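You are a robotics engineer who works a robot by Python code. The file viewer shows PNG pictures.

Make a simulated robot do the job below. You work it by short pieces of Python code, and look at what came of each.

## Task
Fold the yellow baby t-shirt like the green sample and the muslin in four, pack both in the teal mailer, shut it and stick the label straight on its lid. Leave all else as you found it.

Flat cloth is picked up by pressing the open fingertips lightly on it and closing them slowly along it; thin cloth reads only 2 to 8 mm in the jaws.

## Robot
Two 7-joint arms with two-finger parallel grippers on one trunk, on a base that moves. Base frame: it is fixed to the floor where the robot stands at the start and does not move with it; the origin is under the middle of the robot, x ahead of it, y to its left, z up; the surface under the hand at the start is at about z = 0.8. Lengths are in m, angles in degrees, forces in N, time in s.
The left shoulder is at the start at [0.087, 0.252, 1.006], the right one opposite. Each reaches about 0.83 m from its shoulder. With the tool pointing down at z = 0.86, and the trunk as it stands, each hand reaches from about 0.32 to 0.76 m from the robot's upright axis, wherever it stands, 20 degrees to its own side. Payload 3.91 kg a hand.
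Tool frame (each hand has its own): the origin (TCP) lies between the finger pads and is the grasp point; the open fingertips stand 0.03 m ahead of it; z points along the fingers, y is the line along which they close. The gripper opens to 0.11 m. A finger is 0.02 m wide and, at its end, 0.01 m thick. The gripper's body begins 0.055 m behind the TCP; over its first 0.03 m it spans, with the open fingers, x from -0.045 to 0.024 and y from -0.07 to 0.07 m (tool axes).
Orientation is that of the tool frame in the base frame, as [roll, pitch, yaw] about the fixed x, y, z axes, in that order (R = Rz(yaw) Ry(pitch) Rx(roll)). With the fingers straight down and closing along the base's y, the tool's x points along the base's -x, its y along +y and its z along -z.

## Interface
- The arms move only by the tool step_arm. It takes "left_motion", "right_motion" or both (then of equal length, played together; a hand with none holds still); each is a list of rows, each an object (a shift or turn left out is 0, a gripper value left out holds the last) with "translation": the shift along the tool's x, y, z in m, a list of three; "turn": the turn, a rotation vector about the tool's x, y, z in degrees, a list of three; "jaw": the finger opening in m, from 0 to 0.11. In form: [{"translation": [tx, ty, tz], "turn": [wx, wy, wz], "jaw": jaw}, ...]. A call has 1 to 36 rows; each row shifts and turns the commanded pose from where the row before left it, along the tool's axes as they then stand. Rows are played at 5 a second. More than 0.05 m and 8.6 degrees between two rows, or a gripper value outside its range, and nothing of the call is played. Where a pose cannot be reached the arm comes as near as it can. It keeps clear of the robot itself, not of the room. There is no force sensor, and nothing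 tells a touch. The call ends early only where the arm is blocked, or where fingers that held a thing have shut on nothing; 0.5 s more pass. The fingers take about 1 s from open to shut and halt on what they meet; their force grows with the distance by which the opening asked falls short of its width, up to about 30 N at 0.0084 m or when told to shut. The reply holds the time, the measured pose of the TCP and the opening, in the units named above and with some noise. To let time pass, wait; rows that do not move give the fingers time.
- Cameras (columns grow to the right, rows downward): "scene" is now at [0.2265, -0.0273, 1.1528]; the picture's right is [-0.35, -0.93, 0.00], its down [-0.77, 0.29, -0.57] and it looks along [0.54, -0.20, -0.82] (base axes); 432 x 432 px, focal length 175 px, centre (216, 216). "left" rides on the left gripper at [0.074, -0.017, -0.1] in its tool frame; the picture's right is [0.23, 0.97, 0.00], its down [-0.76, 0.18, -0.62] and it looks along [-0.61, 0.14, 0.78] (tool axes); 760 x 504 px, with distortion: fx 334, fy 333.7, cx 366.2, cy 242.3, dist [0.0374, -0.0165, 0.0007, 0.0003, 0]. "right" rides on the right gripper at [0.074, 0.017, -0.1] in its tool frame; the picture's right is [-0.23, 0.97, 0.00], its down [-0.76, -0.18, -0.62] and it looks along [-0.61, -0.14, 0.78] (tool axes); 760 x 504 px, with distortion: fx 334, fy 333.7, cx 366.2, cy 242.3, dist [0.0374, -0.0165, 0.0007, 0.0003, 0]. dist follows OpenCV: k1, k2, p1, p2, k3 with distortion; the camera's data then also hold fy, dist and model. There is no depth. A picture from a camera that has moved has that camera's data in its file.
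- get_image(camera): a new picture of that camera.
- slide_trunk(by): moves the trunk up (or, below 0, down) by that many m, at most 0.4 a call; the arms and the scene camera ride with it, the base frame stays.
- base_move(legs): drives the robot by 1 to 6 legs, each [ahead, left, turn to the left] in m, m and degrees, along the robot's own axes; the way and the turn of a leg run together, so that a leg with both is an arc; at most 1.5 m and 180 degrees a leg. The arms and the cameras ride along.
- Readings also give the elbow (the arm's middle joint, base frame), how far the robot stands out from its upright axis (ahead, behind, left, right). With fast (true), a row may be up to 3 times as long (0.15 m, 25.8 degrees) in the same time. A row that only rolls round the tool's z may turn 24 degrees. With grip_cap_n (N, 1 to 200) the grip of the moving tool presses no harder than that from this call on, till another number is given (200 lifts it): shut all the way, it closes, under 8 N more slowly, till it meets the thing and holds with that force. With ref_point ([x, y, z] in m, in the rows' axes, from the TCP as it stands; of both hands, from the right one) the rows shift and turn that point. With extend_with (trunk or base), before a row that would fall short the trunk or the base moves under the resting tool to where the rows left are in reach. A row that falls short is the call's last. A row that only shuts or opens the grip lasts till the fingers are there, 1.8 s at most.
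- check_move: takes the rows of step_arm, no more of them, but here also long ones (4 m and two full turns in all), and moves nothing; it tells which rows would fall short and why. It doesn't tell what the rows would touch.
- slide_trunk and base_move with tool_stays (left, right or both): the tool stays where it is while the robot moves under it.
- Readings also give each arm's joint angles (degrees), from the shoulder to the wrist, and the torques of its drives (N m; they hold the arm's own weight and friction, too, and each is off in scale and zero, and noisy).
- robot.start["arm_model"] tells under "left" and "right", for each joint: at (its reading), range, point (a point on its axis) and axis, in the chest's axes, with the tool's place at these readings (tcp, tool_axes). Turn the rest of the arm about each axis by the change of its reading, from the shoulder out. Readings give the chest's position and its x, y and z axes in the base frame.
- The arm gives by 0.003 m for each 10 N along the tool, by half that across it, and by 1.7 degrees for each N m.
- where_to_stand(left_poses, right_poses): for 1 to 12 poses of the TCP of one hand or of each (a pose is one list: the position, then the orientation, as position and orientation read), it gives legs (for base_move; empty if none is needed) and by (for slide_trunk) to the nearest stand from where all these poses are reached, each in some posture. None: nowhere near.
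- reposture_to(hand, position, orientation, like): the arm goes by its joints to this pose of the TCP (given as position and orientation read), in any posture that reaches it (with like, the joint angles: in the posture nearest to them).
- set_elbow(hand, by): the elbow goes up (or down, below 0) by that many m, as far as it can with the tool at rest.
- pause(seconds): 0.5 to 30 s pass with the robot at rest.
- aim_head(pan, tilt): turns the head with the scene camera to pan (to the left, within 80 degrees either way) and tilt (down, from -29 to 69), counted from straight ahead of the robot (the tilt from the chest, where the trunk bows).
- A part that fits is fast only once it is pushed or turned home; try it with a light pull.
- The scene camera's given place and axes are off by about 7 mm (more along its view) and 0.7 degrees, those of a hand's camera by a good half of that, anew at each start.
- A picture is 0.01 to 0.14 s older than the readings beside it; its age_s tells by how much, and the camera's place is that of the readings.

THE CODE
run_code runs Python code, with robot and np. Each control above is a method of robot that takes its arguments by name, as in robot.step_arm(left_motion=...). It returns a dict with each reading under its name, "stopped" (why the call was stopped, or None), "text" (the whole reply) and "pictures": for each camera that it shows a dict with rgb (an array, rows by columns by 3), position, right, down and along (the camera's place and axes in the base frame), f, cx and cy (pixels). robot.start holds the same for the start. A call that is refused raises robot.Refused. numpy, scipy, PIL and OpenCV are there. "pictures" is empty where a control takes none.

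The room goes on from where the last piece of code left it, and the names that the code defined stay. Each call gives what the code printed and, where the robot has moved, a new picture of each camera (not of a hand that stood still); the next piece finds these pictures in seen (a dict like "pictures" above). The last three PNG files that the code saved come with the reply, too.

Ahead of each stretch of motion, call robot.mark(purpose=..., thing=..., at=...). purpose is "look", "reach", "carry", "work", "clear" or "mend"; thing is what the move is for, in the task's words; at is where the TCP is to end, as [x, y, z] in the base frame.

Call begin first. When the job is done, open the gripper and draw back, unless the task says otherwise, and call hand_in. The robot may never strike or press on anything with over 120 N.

Request:
begin()

```text
The code runs in /workdir/runs/start0.
clock: 0.0
left_position: [0.4223, 0.0741, 1.0444]
left_orientation: [-179.7, -0.3, -179.5]
left_grip_width: 0.1099
left_joint angles: [154.9, 25.4, -84.4, 103.5, -59.0, 100.4, -97.1]
left_joint torques: [15.86, -0.36, 7.9, -3.89, 0.13, 0.09, 0.14]
left_elbow: [0.358, 0.368, 1.1629]
right_position: [0.377, -0.3239, 1.0411]
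right_orientation: [-179.5, 0.2, -179.9]
right_grip_width: 0.1099
right_joint angles: [30.1, 126.7, 30.7, 119.8, 132.4, -89.6, 41.4]
right_joint torques: [7.51, 9.43, 5.71, -4.55, -0.05, -0.02, -0.01]
right_elbow: [0.132, -0.5099, 1.2139]
trunk travel left (down, up): [-0.265, 0.249]
robot x, y, heading: [0.0017, 0.0029, -0.0]
stands out: [0.47, 0.32, 0.43, 0.59]
chest position: [0.0704, 0.0001, 1.0172]
chest axes: [[0.8149, 0.0, -0.5796], [0.0, 1.0, 0.0], [0.5796, 0.0, 0.8149]]
head pan, tilt: [-20.8, 55.0]
at 0 s; pictures: scene, right, left
```

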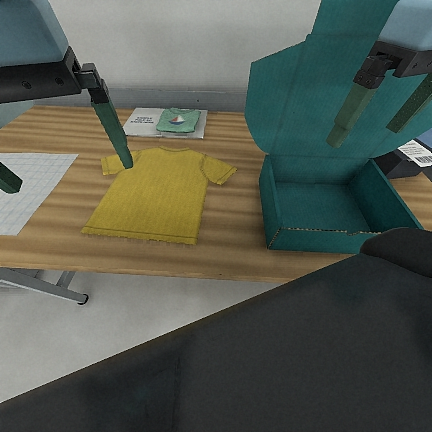

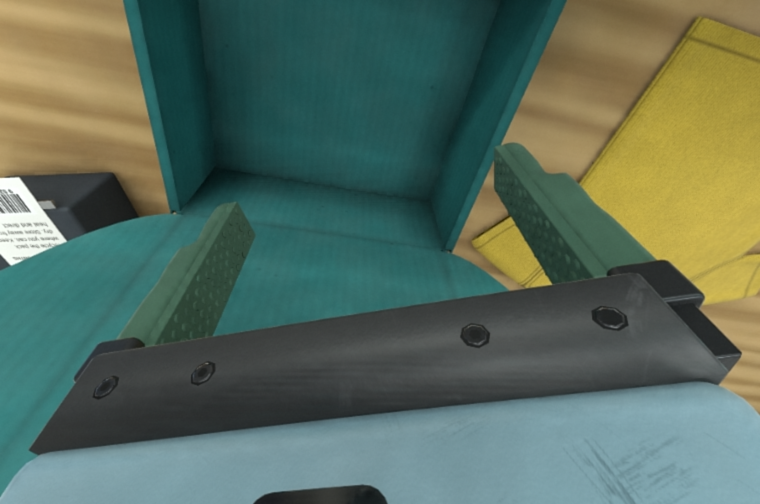

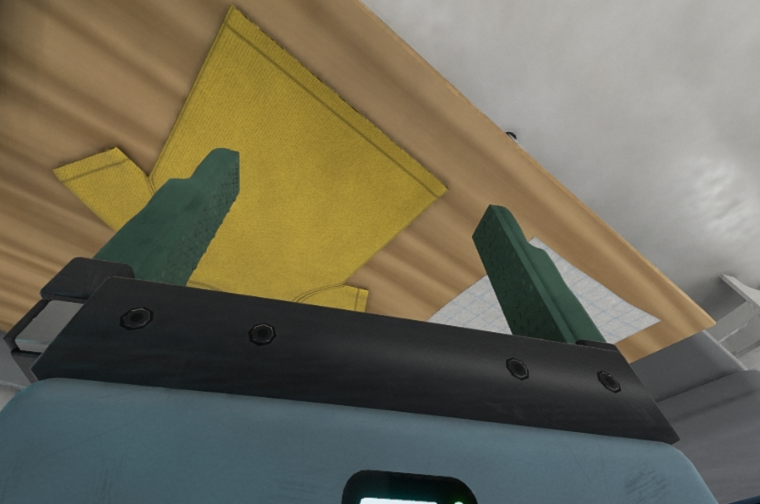

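```python
import numpy as np, cv2, json
from PIL import Image
print(robot.start.keys())
print(robot.start['arm_model'])
for k,p in robot.start['pictures'].items():
    print(k,{a:(b if a!='rgb' else b.shape) for a,b in p.items()})
print([m for m in dir(robot) if not m.startswith('_')])
def save(p,name,s=3,crop=None):
    im=p['rgb'] if isinstance(p,dict) else p
    if crop: im=im[crop[1]:crop[3],crop[0]:crop[2]]
    im=cv2.resize(np.ascontiguousarray(im),None,fx=s,fy=s,interpolation=cv2.INTER_CUBIC)
    Image.fromarray(im).save(name)
save(robot.start['pictures']['scene'],'s0.png',3)
```

```text
dict_keys(['stopped', 'text', 'clock', 'left_position', 'left_orientation', 'left_grip_width', 'left_joint angles', 'left_joint torques', 'left_elbow', 'right_position', 'right_orientation', 'right_grip_width', 'right_joint angles', 'right_joint torques', 'right_elbow', 'trunk travel left (down, up)', 'robot x, y, heading', 'stands out', 'chest position', 'chest axes', 'head pan, tilt', 'pictures', 'arm_model'])
{'left': {'at': [154.95, 25.44, -84.39, 103.48, -58.95, 100.38, -97.12], 'range': [[-66.0, 170.0], [-23.0, 147.0], [-147.0, 147.0], [2.0, 144.0], [-164.0, 164.0], [-115.0, 115.0], [-172.0, 172.0]], 'point': [[0.02, 0.182, 0.0], [0.02, 0.252, 0.0], [0.0582, 0.2949, 0.0817], [0.15, 0.368, 0.2851], [0.1619, 0.2785, 0.3342], [0.162, 0.075, 0.3815], [0.1937, 0.0747, 0.3365]], 'axis': [[0.0, -1.0, 0.0], [-0.9059, 0.0, 0.4234], [-0.3824, -0.4295, -0.8181], [0.9194, -0.0884, -0.3833], [-0.0007, 0.9741, -0.2262], [0.8112, 0.1328, 0.5695], [-0.5751, 0.0046, 0.8181]], 'slides': [False, False, False, False, False, False, False], 'tcp': [0.2713, 0.0741, 0.226], 'tool_axes': [[-0.8181, -0.009, -0.575], [-0.0047, 0.9999, -0.0089], [0.5751, -0.0046, -0.8181]]}, 'right': {'at': [30.13, 126.73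, 30.7, 119.77, 132.36, -89.59, 41.39], 'range': [[-66.0, 170.0], [-23.0, 147.0], [-147.0, 147.0], [2.0, 144.0], [-164.0, 164.0], [-115.0, 115.0], [-172.0, 172.0]], 'point': [[0.02, -0.182, 0.0], [0.02, -0.252, 0.0], [-0.01, -0.332, 0.0516], [-0.0638, -0.5096, 0.1957], [-0.003, -0.4607, 0.2626], [0.1258, -0.3222, 0.3514], [0.1578, -0.3227, 0.3067]], 'axis': [[0.0, -1.0, 0.0], [-0.8649, 0.0, -0.502], [-0.3002, -0.8015, 0.5172], [-0.7875, 0.5142, 0.3397], [0.6163, 0.663, 0.4251], [0.5355, -0.7485, 0.3911], [0.5819, -0.0087, -0.8132]], 'slides': [False, False, False, False, False, False, False], 'tcp': [0.2363, -0.3239, 0.1969], 'tool_axes': [[-0.8133, -0.0025, -0.5819], [0.003, 1.0, -0.0085], [0.5819, -0.0087, -0.8132]]}}
scene {'position': array([ 0.2265, -0.0273,  1.1528]), 'right': array([-0.355 , -0.9349,  0.    ]), 'down': array([-0.7659,  0.2908, -0.5735]), 'along': array([ 0.5361, -0.2036, -0.8192]), 'f': 175.3, 'cx': 216.0, 'cy': 216.0, 'age_s': 0.097, 'rgb': (432, 432, 3)}
right {'position': array([ 0.3038, -0.3063,  1.1409]), 'right': array([ 0.2251,  0.9743, -0.0074]), 'down': array([ 0.7599, -0.1708,  0.6272]), 'along': array([ 0.6098, -0.1469, -0.7788]), 'f': 334.0, 'cx': 366.2, 'cy': 242.3, 'fy': 333.7, 'dist': array([ 0.0374, -0.0165,  0.0007,  0.0003,  0.    ]), 'model': 'radial', 'age_s': 0.083, 'rgb': (504, 760, 3)}
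left {'position': array([0.3492, 0.0567, 1.1451]), 'right': array([-0.2356,  0.9719, -0.0031]), 'down': array([0.763 , 0.1869, 0.6188]), 'along': array([ 0.6019,  0.1434, -0.7855]), 'f': 334.0, 'cx': 366.2, 'cy': 242.3, 'fy': 333.7, 'dist': array([ 0.0374, -0.0165,  0.0007,  0.0003,  0.    ]), 'model': 'radial', 'age_s': 0.109, 'rgb': (504, 760, 3)}
['Refused', 'start']
at 0 s; pictures: s0.png
```

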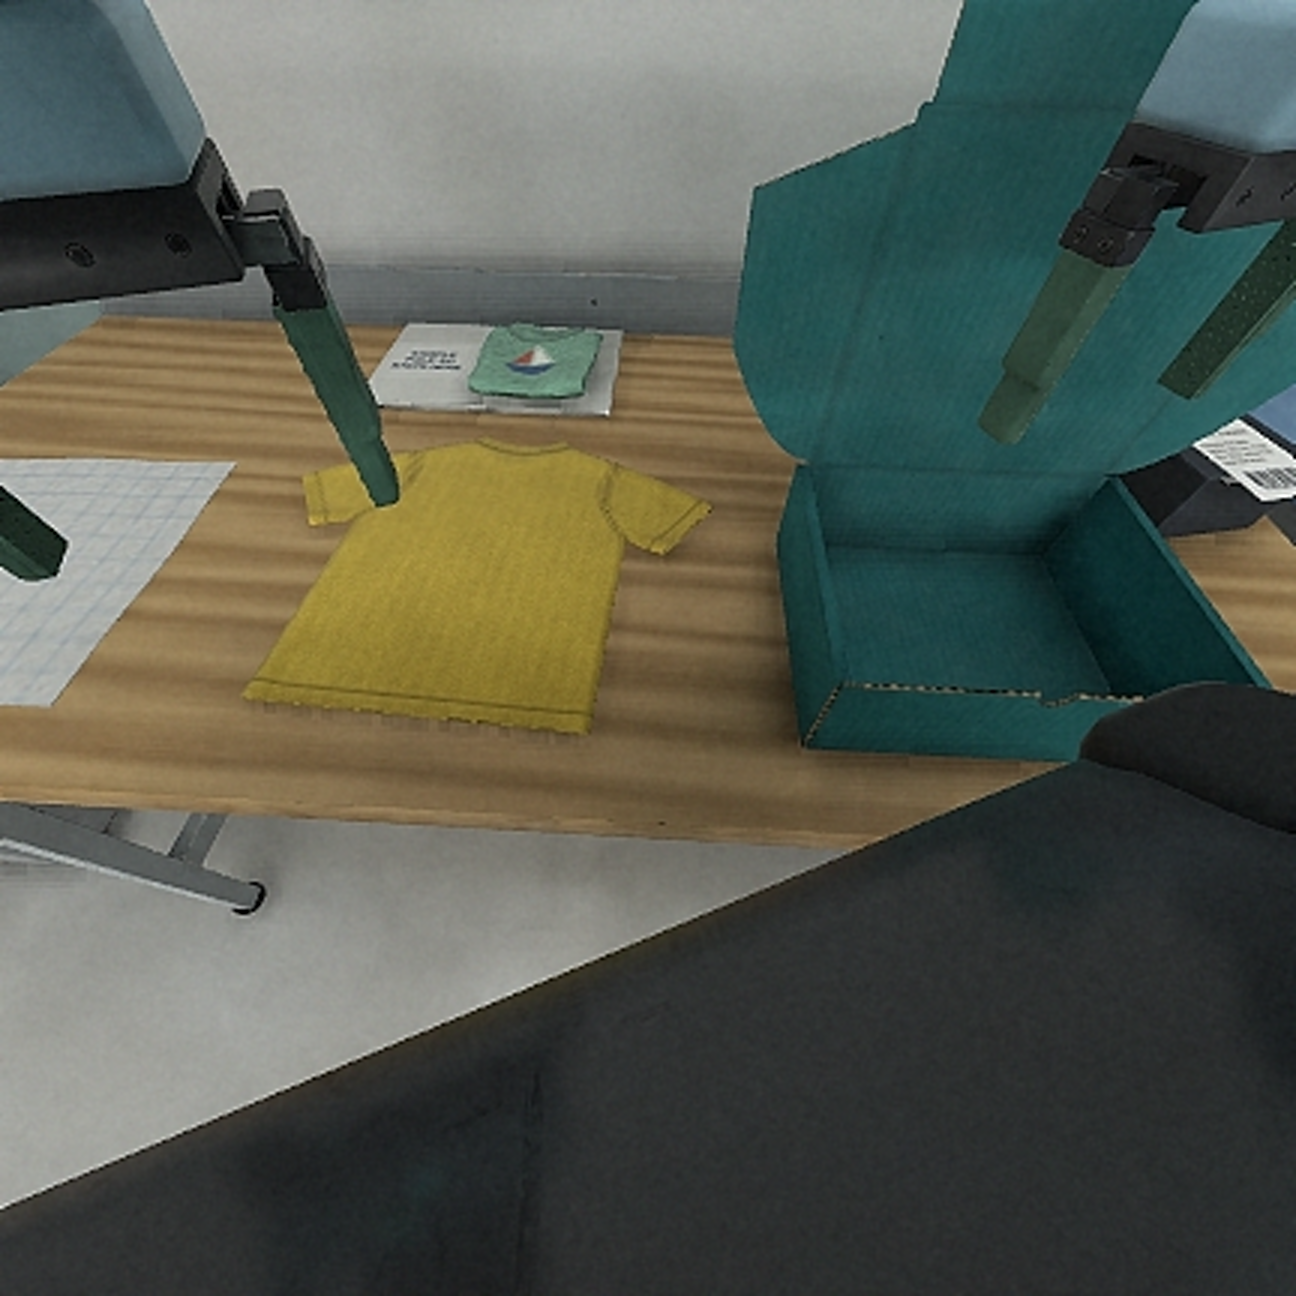

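```python
from scipy.spatial.transform import Rotation as Rot
from PIL import ImageDraw
def Kd(p):
    K=np.array([[p['f'],0,p['cx']],[0,p.get('fy',p['f']),p['cy']],[0,0,1.]])
    d=np.array(p.get('dist',np.zeros(5)),float)
    return K,d
def Rc(p): return np.array([p['right'],p['down'],p['along']],float)
def ray(p,u,v):
    K,d=Kd(p)
    n=cv2.undistortPoints(np.array([[[u,v]]],float),K,d)[0,0]
    r=Rc(p).T@np.array([n[0],n[1],1.]); return np.array(p['position'],float),r/np.linalg.norm(r)
def hit(p,u,v,z=0.8):
    o,r=ray(p,u,v); return o+r*(z-o[2])/r[2]
def proj(p,P):
    P=np.atleast_2d(np.array(P,float)); K,d=Kd(p)
    c=(P-p['position'])@Rc(p).T
    zz=np.where(c[:,2]>1e-3,c[:,2],np.nan)
    x=c[:,0]/zz;y=c[:,1]/zz;r2=x*x+y*y
    f=1+d[0]*r2+d[1]*r2*r2
    f=np.where(r2>3.2,np.nan,f) if d[0]!=0 else f
    xd=x*f+2*d[2]*x*y+d[3]*(r2+2*x*x); yd=y*f+d[2]*(r2+2*y*y)+2*d[3]*x*y
    return np.stack([K[0,0]*xd+K[0,2],K[1,1]*yd+K[1,2]],1)
def tri(obs):
    A=np.zeros((3,3));b=np.zeros(3);rs=[]
    for p,u,v in obs:
        o,r=ray(p,u,v);M=np.eye(3)-np.outer(r,r);A+=M;b+=M@o;rs.append((o,r))
    X=np.linalg.solve(A,b)
    return X,[float(np.linalg.norm(np.cross(X-o,r))) for o,r in rs]
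def ortho(p,name,xr,yr,z=0.8,res=0.001,grid=0.05,frame=None):
    # image up = +x, image left=+y (in frame: (origin xy, angle deg))
    xs=np.arange(xr[1],xr[0],-res);ys=np.arange(yr[1],yr[0],-res)
    X,Y=np.meshgrid(xs,ys,indexing='ij')
    if frame is not None:
        a=np.radians(frame[1]);X,Y=frame[0][0]+np.cos(a)*X-np.sin(a)*Y,frame[0][1]+np.sin(a)*X+np.cos(a)*Y
    uv=proj(p,np.stack([X.ravel(),Y.ravel(),np.full(X.size,z)],1))
    uv=np.nan_to_num(uv,nan=-100).astype(np.float32)
    im=cv2.remap(np.ascontiguousarray(p['rgb']),uv[:,0].reshape(X.shape),uv[:,1].reshape(X.shape),cv2.INTER_CUBIC)
    I=Image.fromarray(im);D=ImageDraw.Draw(I,'RGBA')
    if grid:
        for x in np.arange(np.ceil(xr[0]/grid)*grid,xr[1],grid):
            r=(xr[1]-x)/res;D.line([(0,r),(len(ys),r)],fill=(255,0,0,70));D.text((2,r+1),'%.2f'%x,fill=(255,255,255,255))
        for y in np.arange(np.ceil(yr[0]/grid)*grid,yr[1],grid):
            c=(yr[1]-y)/res;D.line([(c,0),(c,len(xs))],fill=(255,0,0,70));D.text((c+2,2),'%.2f'%y,fill=(255,255,255,255))
    if name: I.save(name)
    return im
S0=robot.start['pictures']
ortho(S0['scene'],'o1.png',(0.1,1.1),(-0.7,0.6))
ortho(S0['left'],'o2.png',(0.1,1.1),(-0.7,0.6))
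ortho(S0['right'],'o3.png',(0.1,1.1),(-0.7,0.6))
print(tri([(S0['scene'],587/3,733/3),(S0['left'],232,6),(S0['right'],697,16)]))
print(tri([(S0['scene'],243/3,697/3),(S0['left'],447,189)]))
print(tri([(S0['scene'],712/3,508/3),(S0['left'],53,170),(S0['right'],472,241)]))
```

```text
(array([ 0.39655371, -0.04746565,  0.80274324]), [0.004015646755181861, 0.0015197875701077784, 0.002682092637643378])
(array([0.5054696 , 0.18154508, 0.82147338]), [0.0027910064136475662, 0.0027910064136476213])
(array([ 0.59398919, -0.23671008,  0.80350089]), [0.002337263651826083, 0.0015192710415010118, 0.0013024688444544892])
at 0 s; pictures: o1.png, o2.png, o3.png
```

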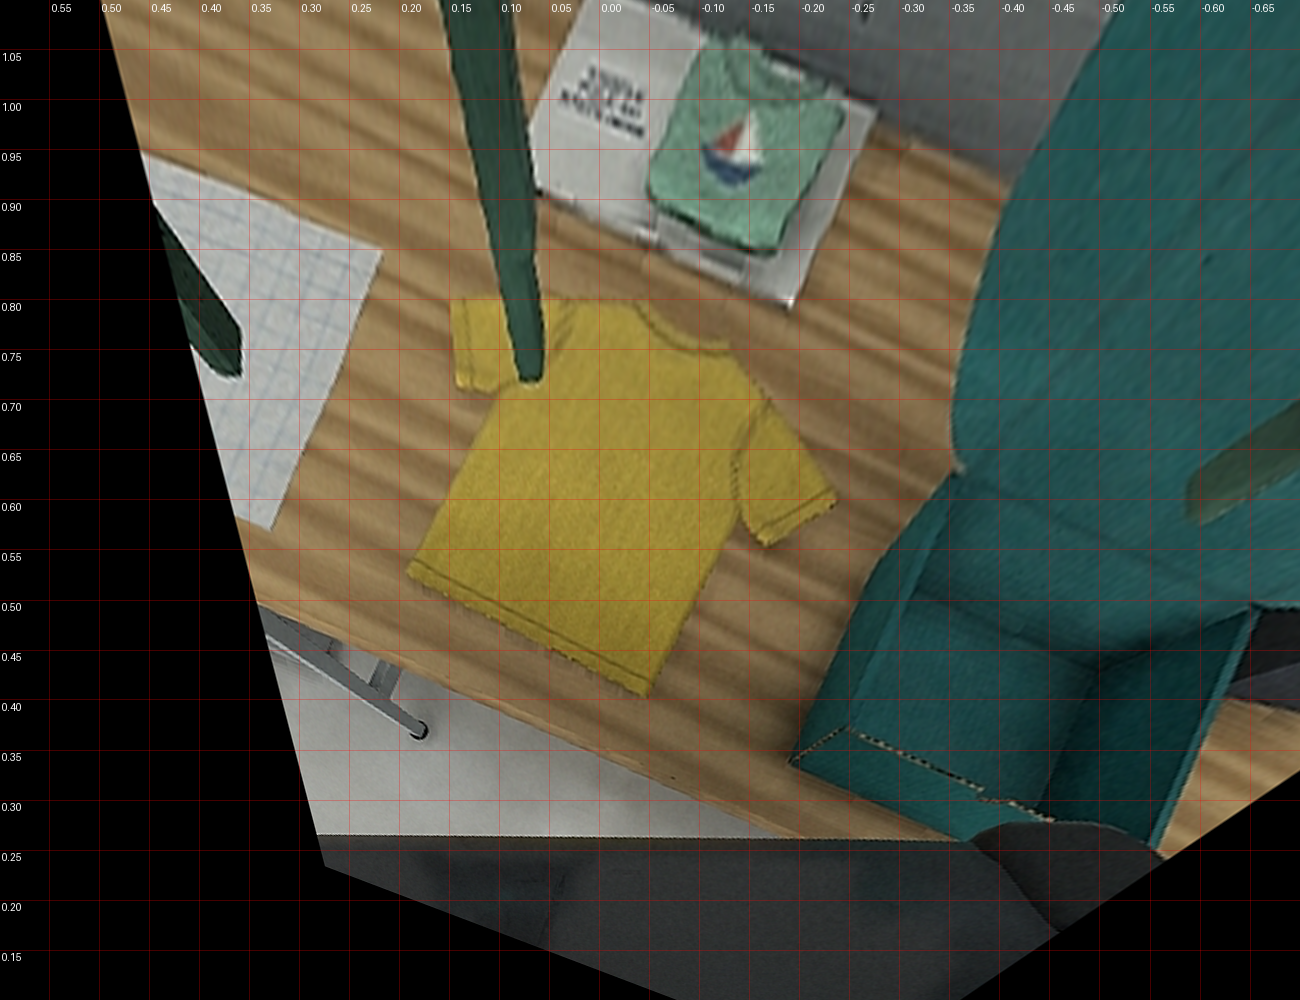

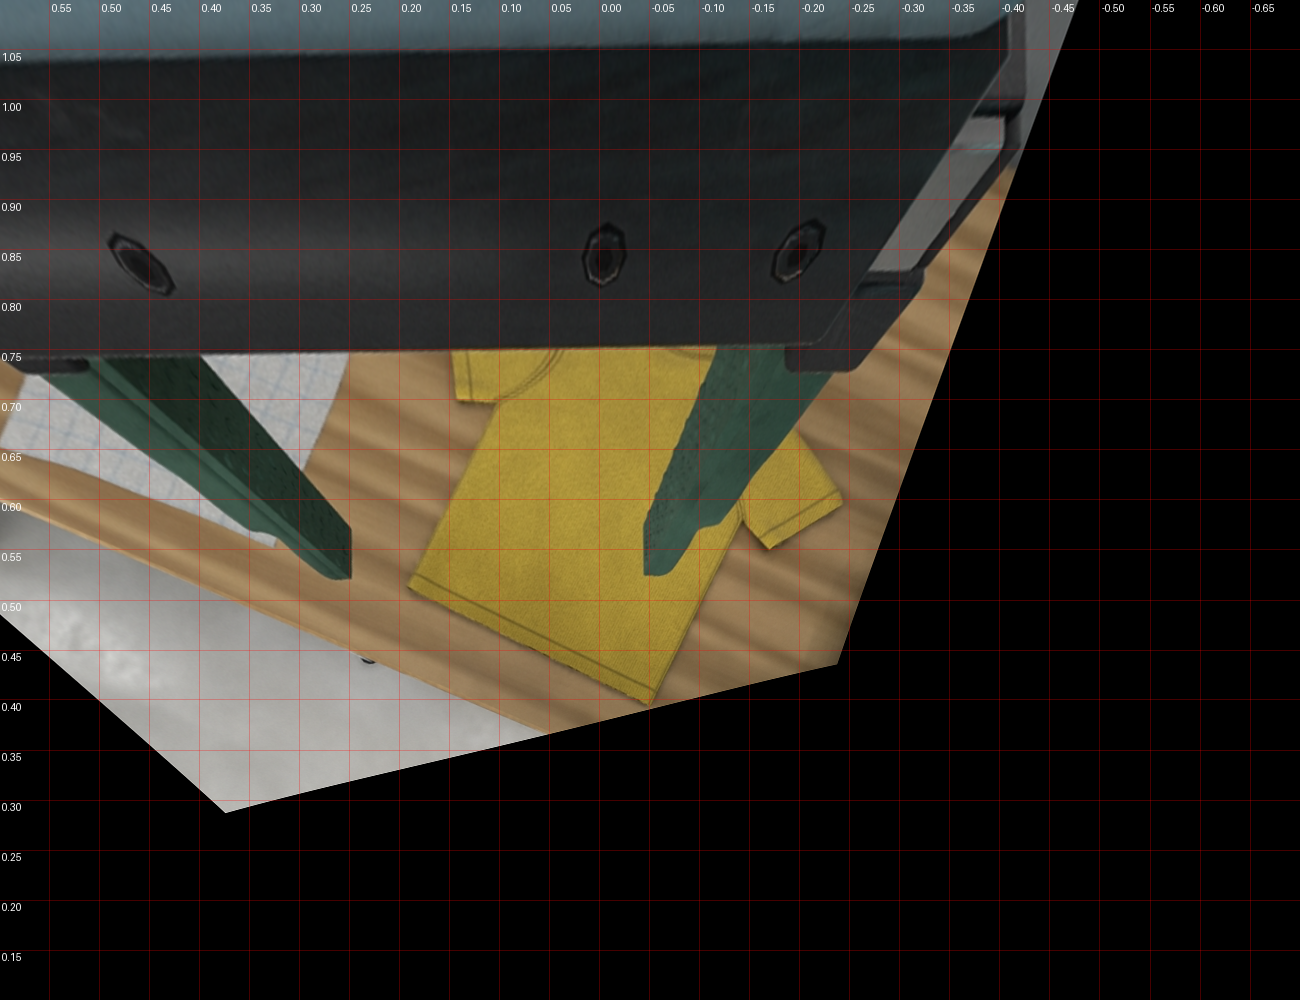

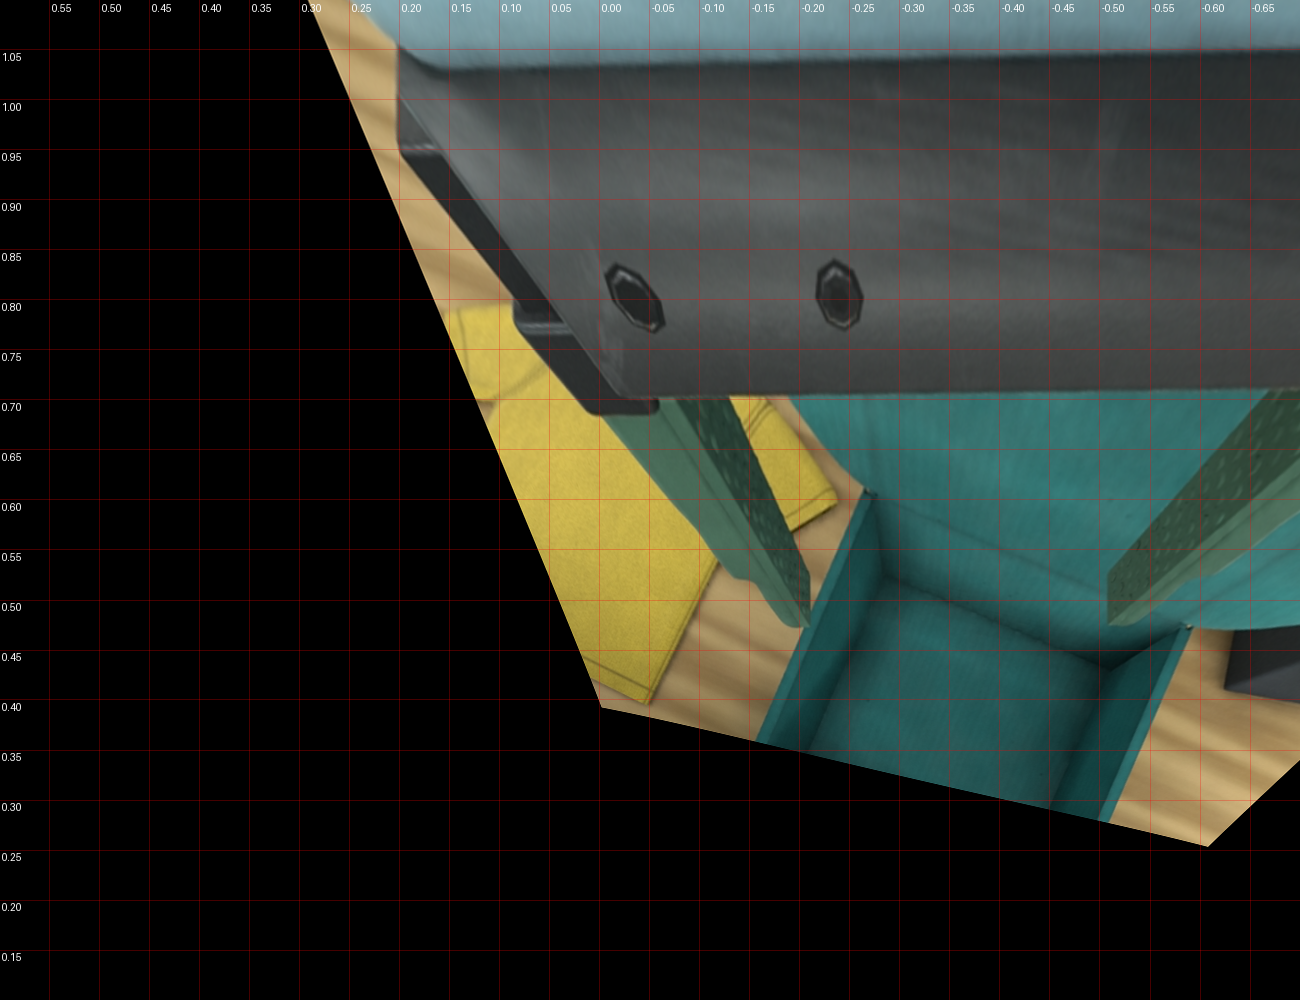

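```python
def snap(cam,n=6):
    ps=[robot.get_image(camera=cam)['pictures'][cam] for _ in range(n)]
    p=dict(ps[-1]); p['rgb']=np.clip(np.mean([q['rgb'].astype(float) for q in ps],0)+.5,0,255).astype(np.uint8)
    for k in ('position','right','down','along'): p[k]=np.mean([q[k] for q in ps],0)
    return p
A0=snap('scene',8); L0=snap('left',4); R0=snap('right',4)
save(A0,'a0.png',8,(110,95,230,150))
robot.mark(purpose='look',thing='muslin',at=[0.4223,0.0741,1.0444])
r=robot.aim_head(pan=25,tilt=40); A1=snap('scene'); save(A1,'a1.png',3)
robot.mark(purpose='look',thing='mailer and label',at=[0.377,-0.3239,1.0411])
r=robot.aim_head(pan=-55,tilt=30); A2=snap('scene'); save(A2,'a2.png',3)
print(r['text'])
```

```text
clock: 3.5
left_position: [0.4223, 0.0741, 1.0444]
left_orientation: [-179.7, -0.3, -179.5]
left_grip_width: 0.1099
left_joint angles: [154.9, 25.4, -84.4, 103.5, -59.0, 100.4, -97.1]
left_joint torques: [15.73, -0.02, 7.93, -3.94, 0.14, 0.08, 0.16]
left_elbow: [0.358, 0.368, 1.1629]
right_position: [0.377, -0.3239, 1.0411]
right_orientation: [-179.5, 0.2, -179.9]
right_grip_width: 0.1099
right_joint angles: [30.1, 126.7, 30.7, 119.8, 132.4, -89.6, 41.4]
right_joint torques: [7.4, 9.39, 5.73, -4.63, -0.04, -0.02, -0.01]
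right_elbow: [0.132, -0.5099, 1.2139]
trunk travel left (down, up): [-0.265, 0.249]
robot x, y, heading: [0.0017, 0.0029, -0.0]
stands out: [0.47, 0.32, 0.43, 0.59]
chest position: [0.0704, 0.0001, 1.0172]
chest axes: [[0.8149, 0.0, -0.5796], [0.0, 1.0, 0.0], [0.5796, 0.0, 0.8149]]
head pan, tilt: [-54.9, 30.0]
at 3 s; pictures: scene, a0.png, a1.png, a2.png
```

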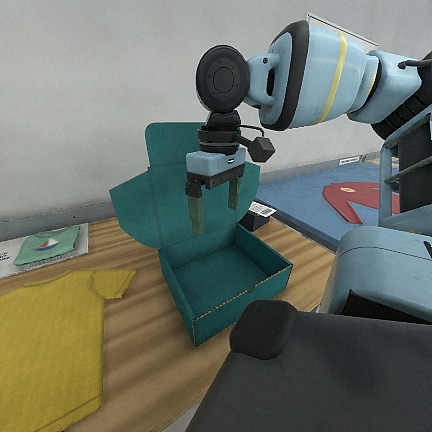

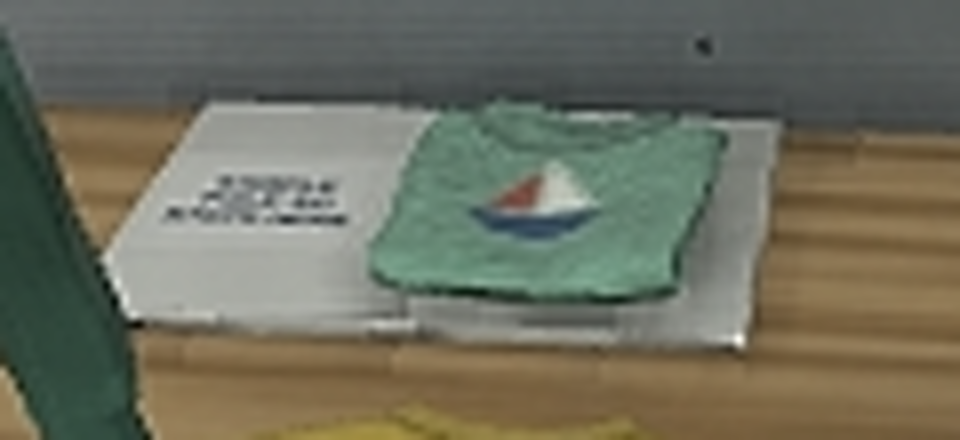

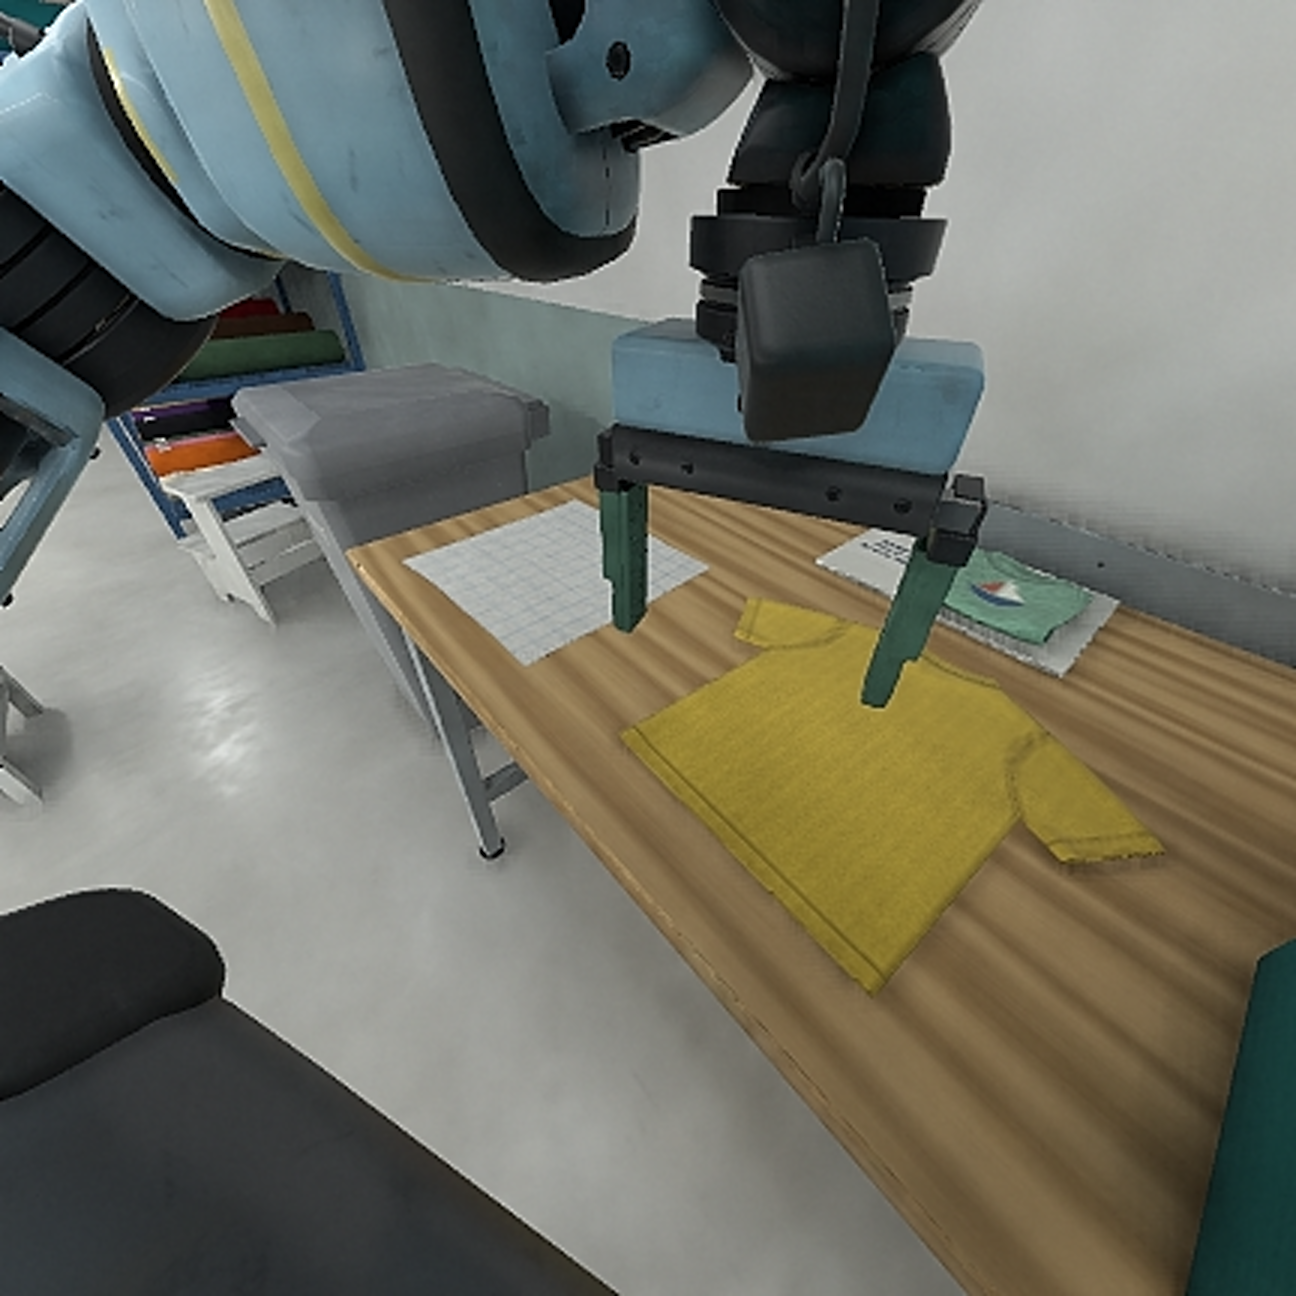

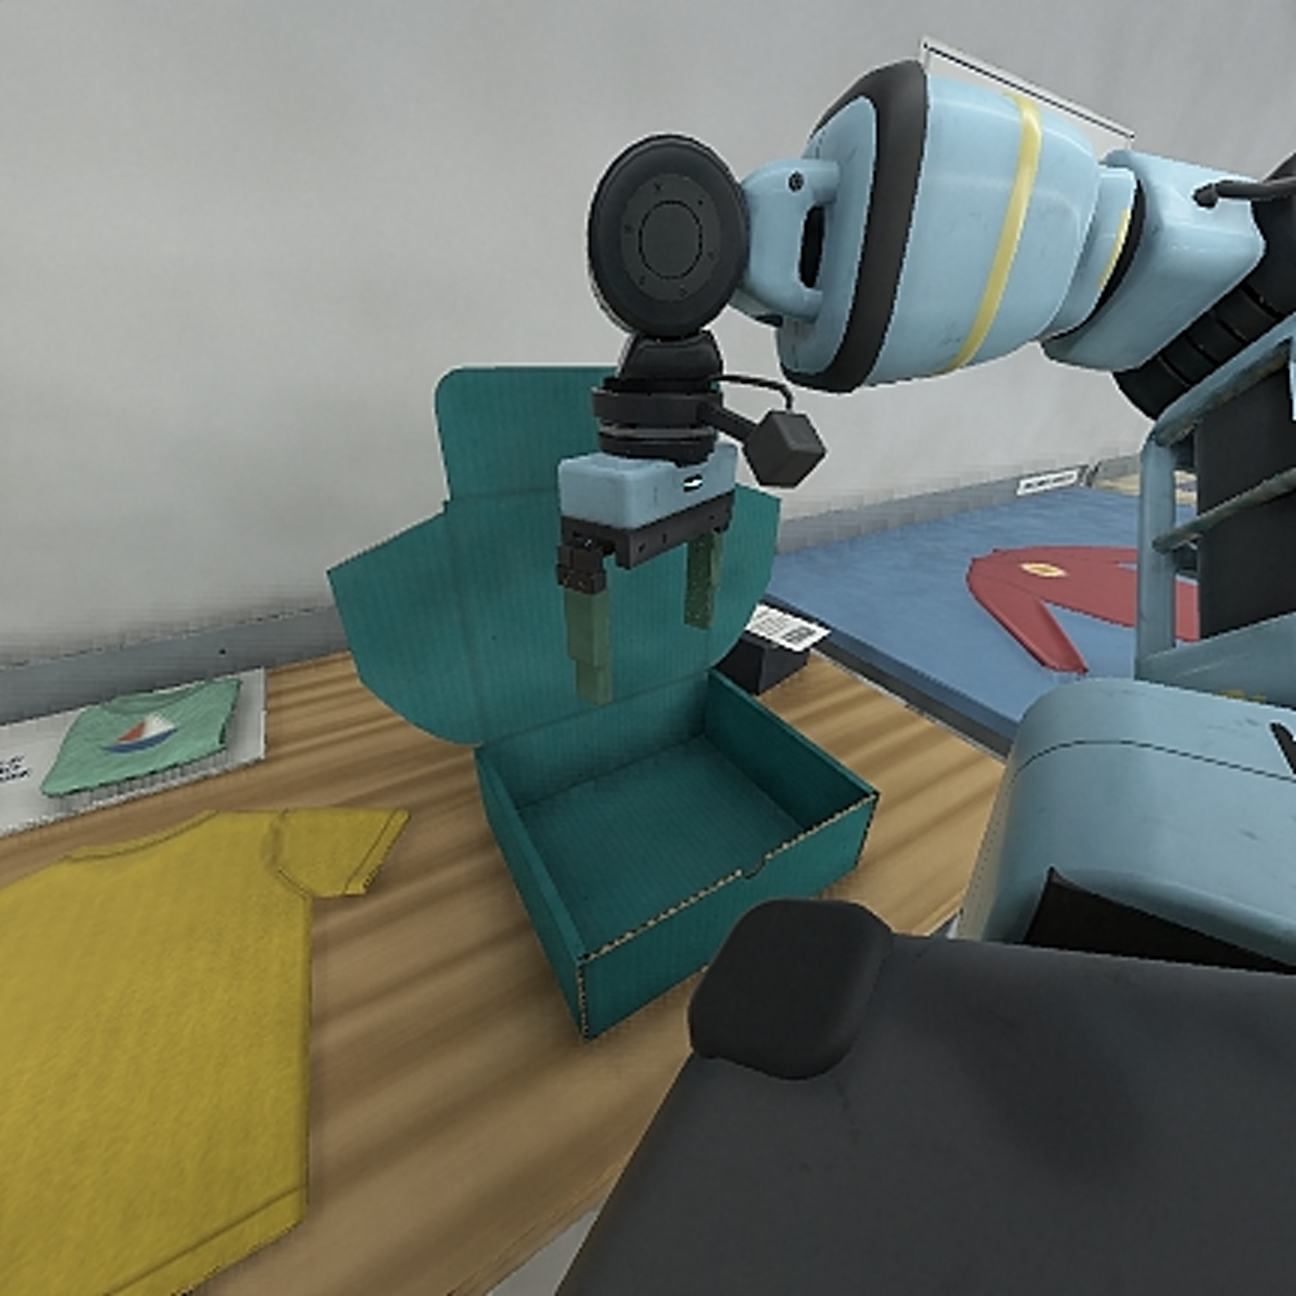

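```python
for p,pts in ((A0,[(0,800),(300,818),(600,833),(850,848)]),(A1,[(350,553),(600,862),(960,1296)])):
    P=np.array([hit(p,u/3,v/3) for u,v in pts]);print(P.round(3), np.degrees(np.arctan2(-(P[0,0]-P[-1,0]),P[0,1]-P[-1,1])))
P=np.array([hit(L0,u,v) for u,v in [(362,2),(714,322)]]);print(P.round(3), np.degrees(np.arctan2(-(P[1,0]-P[0,0]),P[1,1]-P[0,1])))
FR=((0,0),-23.5)
ortho(A1,'o1.png',(0.25,1.1),(-0.1,1.1),frame=FR)
ortho(A0,'o2.png',(0.25,1.1),(-0.6,0.6),frame=FR)
save(A2,'a2.png',6,(100,110,310,350))
```

```text
[[ 0.496  0.342  0.8  ]
 [ 0.41   0.151  0.8  ]
 [ 0.33  -0.033  0.8  ]
 [ 0.263 -0.181  0.8  ]] -23.946526556354854
[[ 0.655  0.698  0.8  ]
 [ 0.402  0.155  0.8  ]
 [ 0.291 -0.091  0.8  ]] -24.74905490256377
[[0.367 0.056 0.8  ]
 [0.638 0.687 0.8  ]] -23.282674024459983
at 3 s; pictures: o1.png, o2.png, a2.png
```

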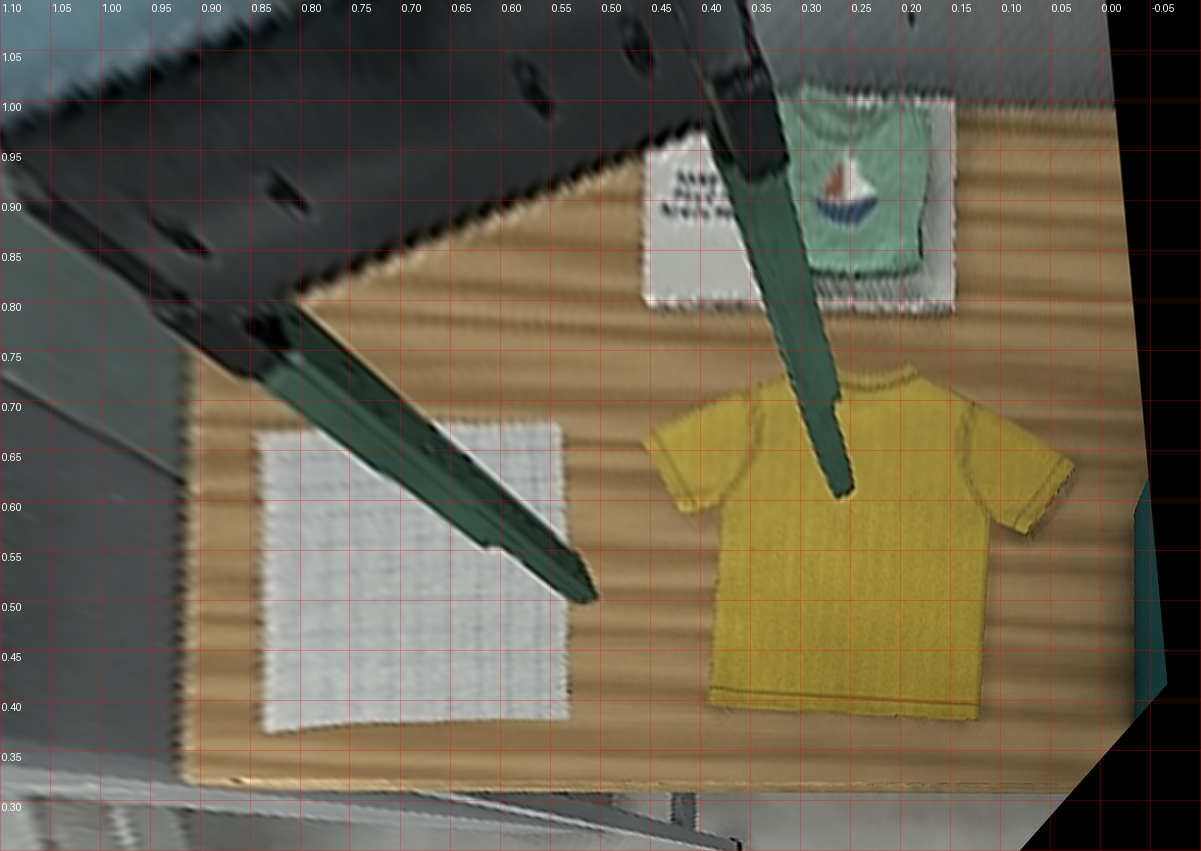

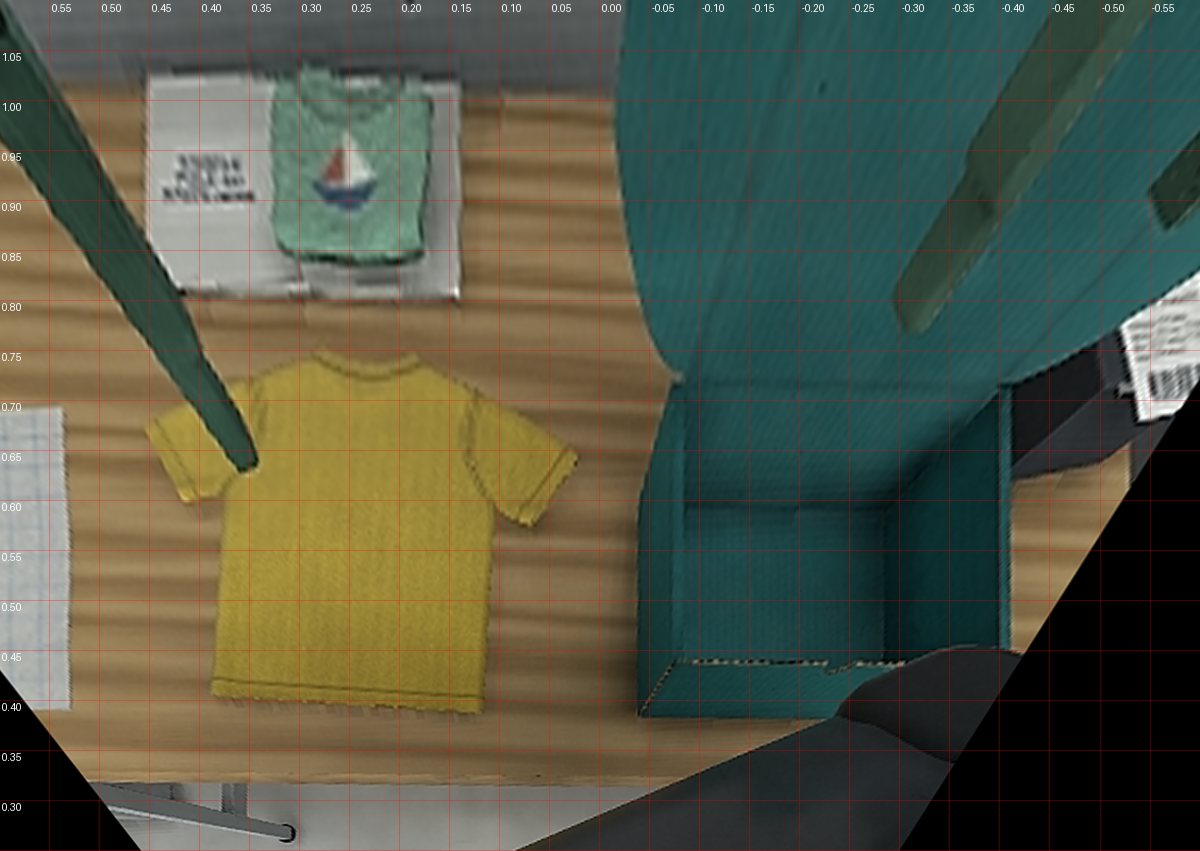

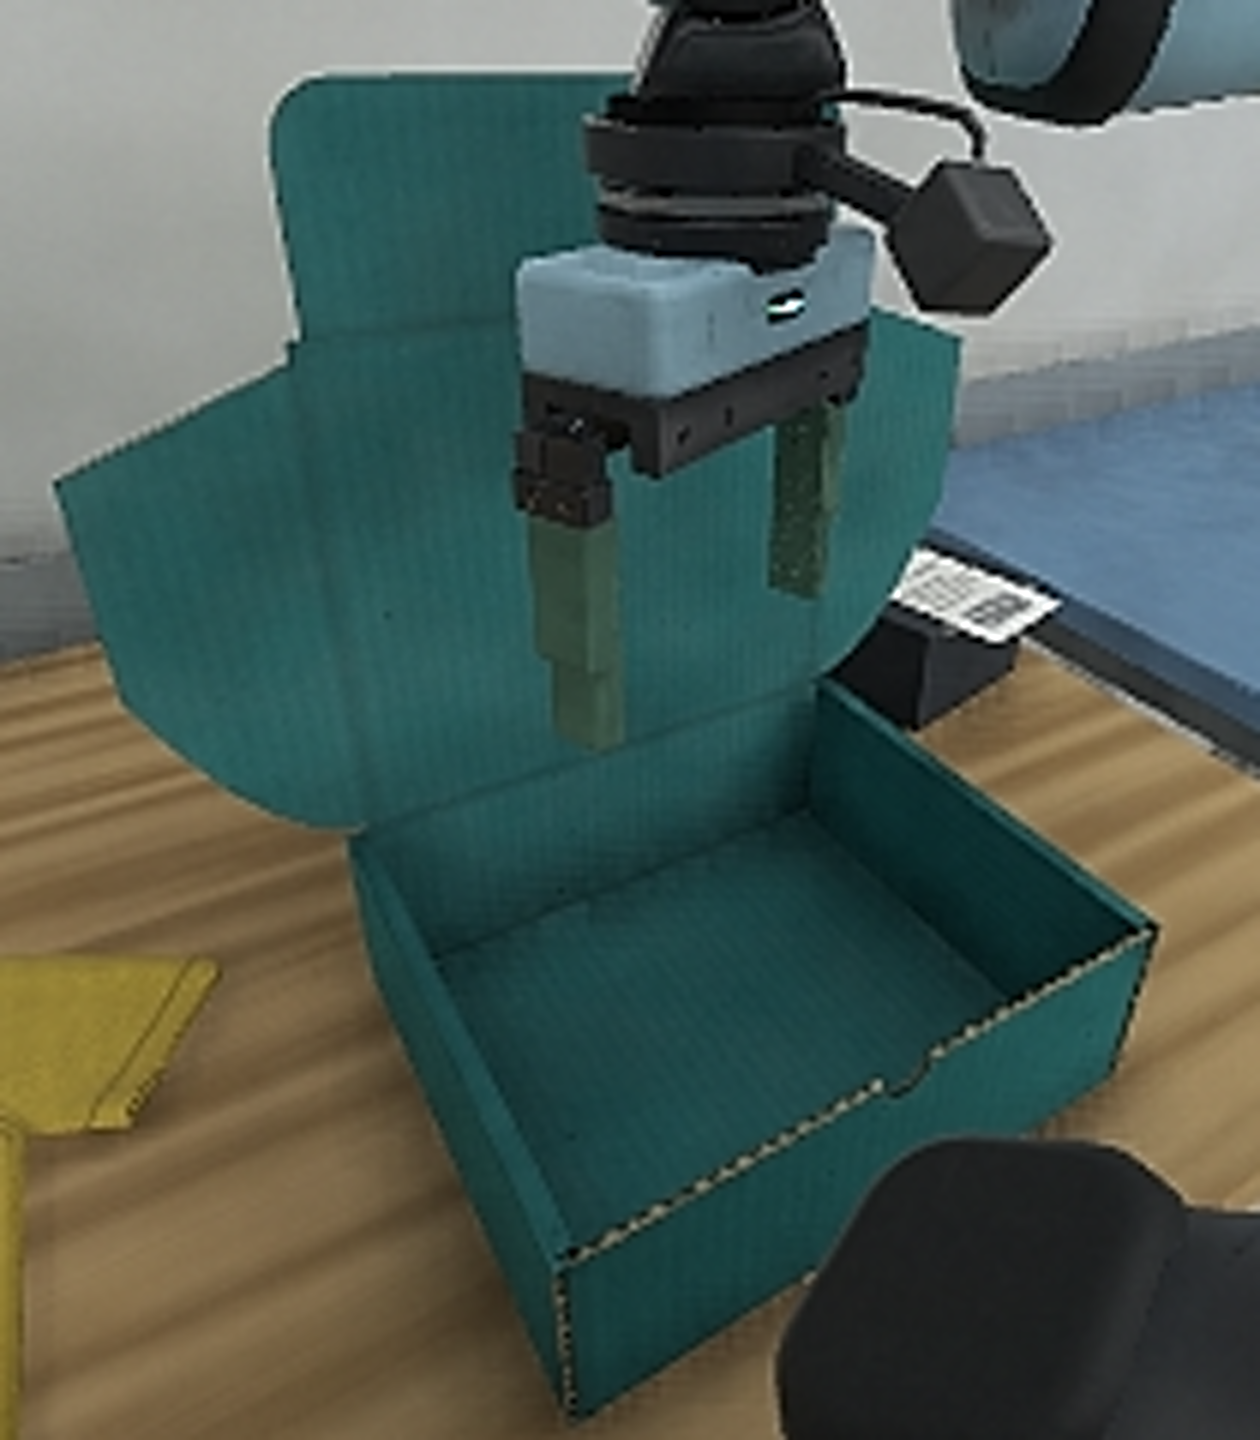

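```python
TA=-23.5
RT=Rot.from_euler('z',TA,degrees=True).as_matrix()
def T2B(p): return RT@np.array(p,float)
def B2T(p): return RT.T@np.array(p,float)
DOWN=np.diag([-1.,1,-1])
def Rx(a): return Rot.from_euler('x',a,degrees=True).as_matrix()
def Ry(a): return Rot.from_euler('y',a,degrees=True).as_matrix()
def Rz(a): return Rot.from_euler('z',a,degrees=True).as_matrix()
def ori(yaw=0,fwd=0,side=0):
    # table frame; fwd>0: fingers point away from robot; side>0: fingers point to +y (left)
    return Rx(side)@Ry(-fwd)@Rz(yaw)@DOWN
def rpyB(R): return Rot.from_matrix(RT@R).as_euler('xyz',degrees=True)
def pose6(p,R): return [float(x) for x in list(T2B(p))+list(rpyB(R))]
def meas(r,h):
    return B2T(r[h+'_position']), RT.T@Rot.from_euler('xyz',r[h+'_orientation'],degrees=True).as_matrix()
def hitT(p,u,v,z=0.8): return B2T(hit(p,u,v,z))
def projT(p,P): return proj(p,np.atleast_2d(P)@RT.T)
def orthoT(p,name,xr,yr,z=0.8,res=0.0005,grid=0.05): return ortho(p,name,xr,yr,z,res,grid,((0,0),TA))
Lp=[pose6(p,ori()) for p in [(0.64,0.43,0.828),(0.64,0.22,0.84),(0.41,0.14,0.828),(0.41,0.23,0.84),(0.70,0.33,0.83),(0.41,0.33,0.84)]]
Rp=[pose6(p,ori()) for p in [(0.41,0.38,0.828),(0.41,0.28,0.84),(0.62,0.07,0.828),(0.62,0.29,0.84),(0.70,0.17,0.83),(0.41,0.17,0.84)]]
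w=robot.where_to_stand(left_poses=Lp,right_poses=Rp);print(w['text'])
```

```text
legs: [[0.3, 0.075, 0.0], [0.0, 0.0, -15.0]]
by: 0.2
at 3 s; pictures: scene
```

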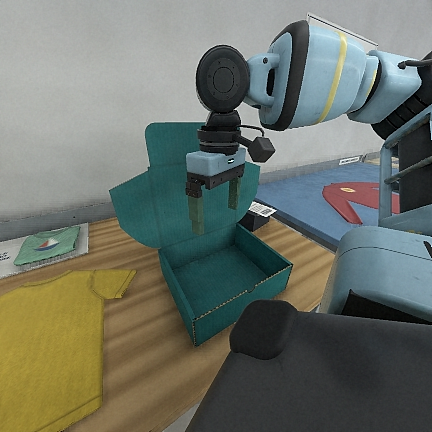

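```python
from scipy.optimize import least_squares
AM=robot.start['arm_model']
def fk(h,q,full=False):
    m=AM[h];R=np.eye(3);t=np.zeros(3);pts=[]
    for i in range(7):
        a=np.array(m['axis'][i]);a=a/np.linalg.norm(a);p=np.array(m['point'][i])
        pts.append(R@p+t)
        Ri=Rot.from_rotvec(a*np.radians(q[i]-m['at'][i])).as_matrix()
        t=t+R@(p-Ri@p);R=R@Ri
    P=R@np.array(m['tcp'])+t;A=R@np.array(m['tool_axes']).T
    return (P,A,np.array(pts)) if full else (P,A)
st=robot.start
C0=np.array(st['chest position']);CA0=np.array(st['chest axes']).T
for h in ('left','right'):
    P,A,pts=fk(h,st[h+'_joint angles'],True);print(C0+CA0@P,Rot.from_matrix(CA0@A).as_euler('xyz',degrees=True));print((C0+pts@CA0.T).round(3))
def ik(h,p,R,stand=(0,0.255,0),q0=None,C=None,CA=None,w=0.0005):
    C=C0 if C is None else C; CA=CA0 if CA is None else CA
    Rs=Rz(stand[2]);pl=Rs.T@(np.array(p)-[stand[0],stand[1],0]);Rl=Rs.T@R
    pc=CA.T@(pl-C);Rcx=CA.T@Rl
    rg=np.array(AM[h]['range']);q0=np.array(AM[h]['at'] if q0 is None else q0,float)
    q0=np.clip(q0,rg[:,0]+1.1,rg[:,1]-1.1)
    def f(q):
        P,A=fk(h,q);return np.r_[(P-pc)*100,Rot.from_matrix(A@Rcx.T).as_rotvec()*20,(q-q0)*w]
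    s=least_squares(f,q0,bounds=(rg[:,0]+1,rg[:,1]-1),max_nfev=60)
    e=f(s.x);P,A,pts=fk(h,s.x,True)
    return s.x,np.linalg.norm(e[:3])/100,np.degrees(np.linalg.norm(e[3:6])/20),(Rs@(C+pts@CA.T).T).T+[stand[0],stand[1],0]
for h,ps in (('left',[(0.64,0.43,0.828),(0.64,0.22,0.84),(0.41,0.14,0.828),(0.41,0.23,0.84),(0.70,0.33,0.83),(0.41,0.33,0.84)]),('right',[(0.41,0.38,0.828),(0.41,0.28,0.84),(0.62,0.07,0.828),(0.62,0.29,0.84),(0.70,0.17,0.83),(0.41,0.17,0.84)])):
    for p in ps:
        q,e,a,pts=ik(h,p,ori());print(h,p,q.round(0),round(e,4),round(a,1),pts[3].round(2))
```

```text
[0.42248373 0.07409374 1.04366488] [-179.80456178   -0.32585884 -179.50321897]
[[0.087 0.182 1.006]
 [0.087 0.252 1.006]
 [0.165 0.295 1.05 ]
 [0.358 0.368 1.162]
 [0.396 0.278 1.195]
 [0.424 0.075 1.234]
 [0.423 0.075 1.179]]
[ 0.37686821 -0.32370113  1.04039475] [-1.79542377e+02  8.23164061e-02 -1.79847946e+02]
[[ 0.087 -0.182  1.006]
 [ 0.087 -0.252  1.006]
 [ 0.092 -0.332  1.065]
 [ 0.132 -0.51   1.213]
 [ 0.22  -0.461  1.233]
 [ 0.377 -0.322  1.23 ]
 [ 0.377 -0.323  1.175]]
left (0.64, 0.43, 0.828) [ 133.   25. -101.   70.  -81.   85. -136.] 0.0 0.0 [0.4  0.62 1.04]
left (0.64, 0.22, 0.84) [ 132.   -9. -101.   39.  -77.   88. -133.] 0.0 0.0 [0.41 0.42 1.04]
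left (0.41, 0.14, 0.828) [137.  -6. -99.  92. -79.  80. -85.] 0.0 0.0 [0.41 0.44 1.07]
left (0.41, 0.23, 0.84) [138.  10. -98. 108. -80.  81. -84.] 0.0 0.0 [0.41 0.54 1.07]
left (0.7, 0.33, 0.83) [ 129.   -5. -102.   24.  -77.   89. -152.] 0.0 0.0 [0.42 0.45 1.02]
left (0.41, 0.33, 0.84) [137.  28. -98. 121. -82.  83. -88.] 0.0 0.0 [0.39 0.64 1.06]
right (0.41, 0.38, 0.828) [-57. 146.  90. 126.  84. -59.  93.] 0.1327 30.9 [ 0.38 -0.16  0.99]
right (0.41, 0.28, 0.84) [-52. 146.  90. 126.  91. -72.  92.] 0.0708 18.3 [ 0.38 -0.16  1.02]
right (0.62, 0.07, 0.828) [-53. 146.  90.  83.  91. -88.  49.] 0.0121 3.3 [ 0.38 -0.16  1.01]
right (0.62, 0.29, 0.84) [-54. 146.  90. 101.  87. -63.  68.] 0.1128 27.3 [ 0.38 -0.16  1.01]
right (0.7, 0.17, 0.83) [-54. 146.  90.  85.  88. -69.  52.] 0.0823 20.9 [ 0.38 -0.16  1.01]
right (0.41, 0.17, 0.84) [-50. 146.  90. 124.  94. -87.  90.] 0.011 3.0 [ 0.38 -0.16  1.03]
at 3 s; pictures: none, as the robot has not moved
```

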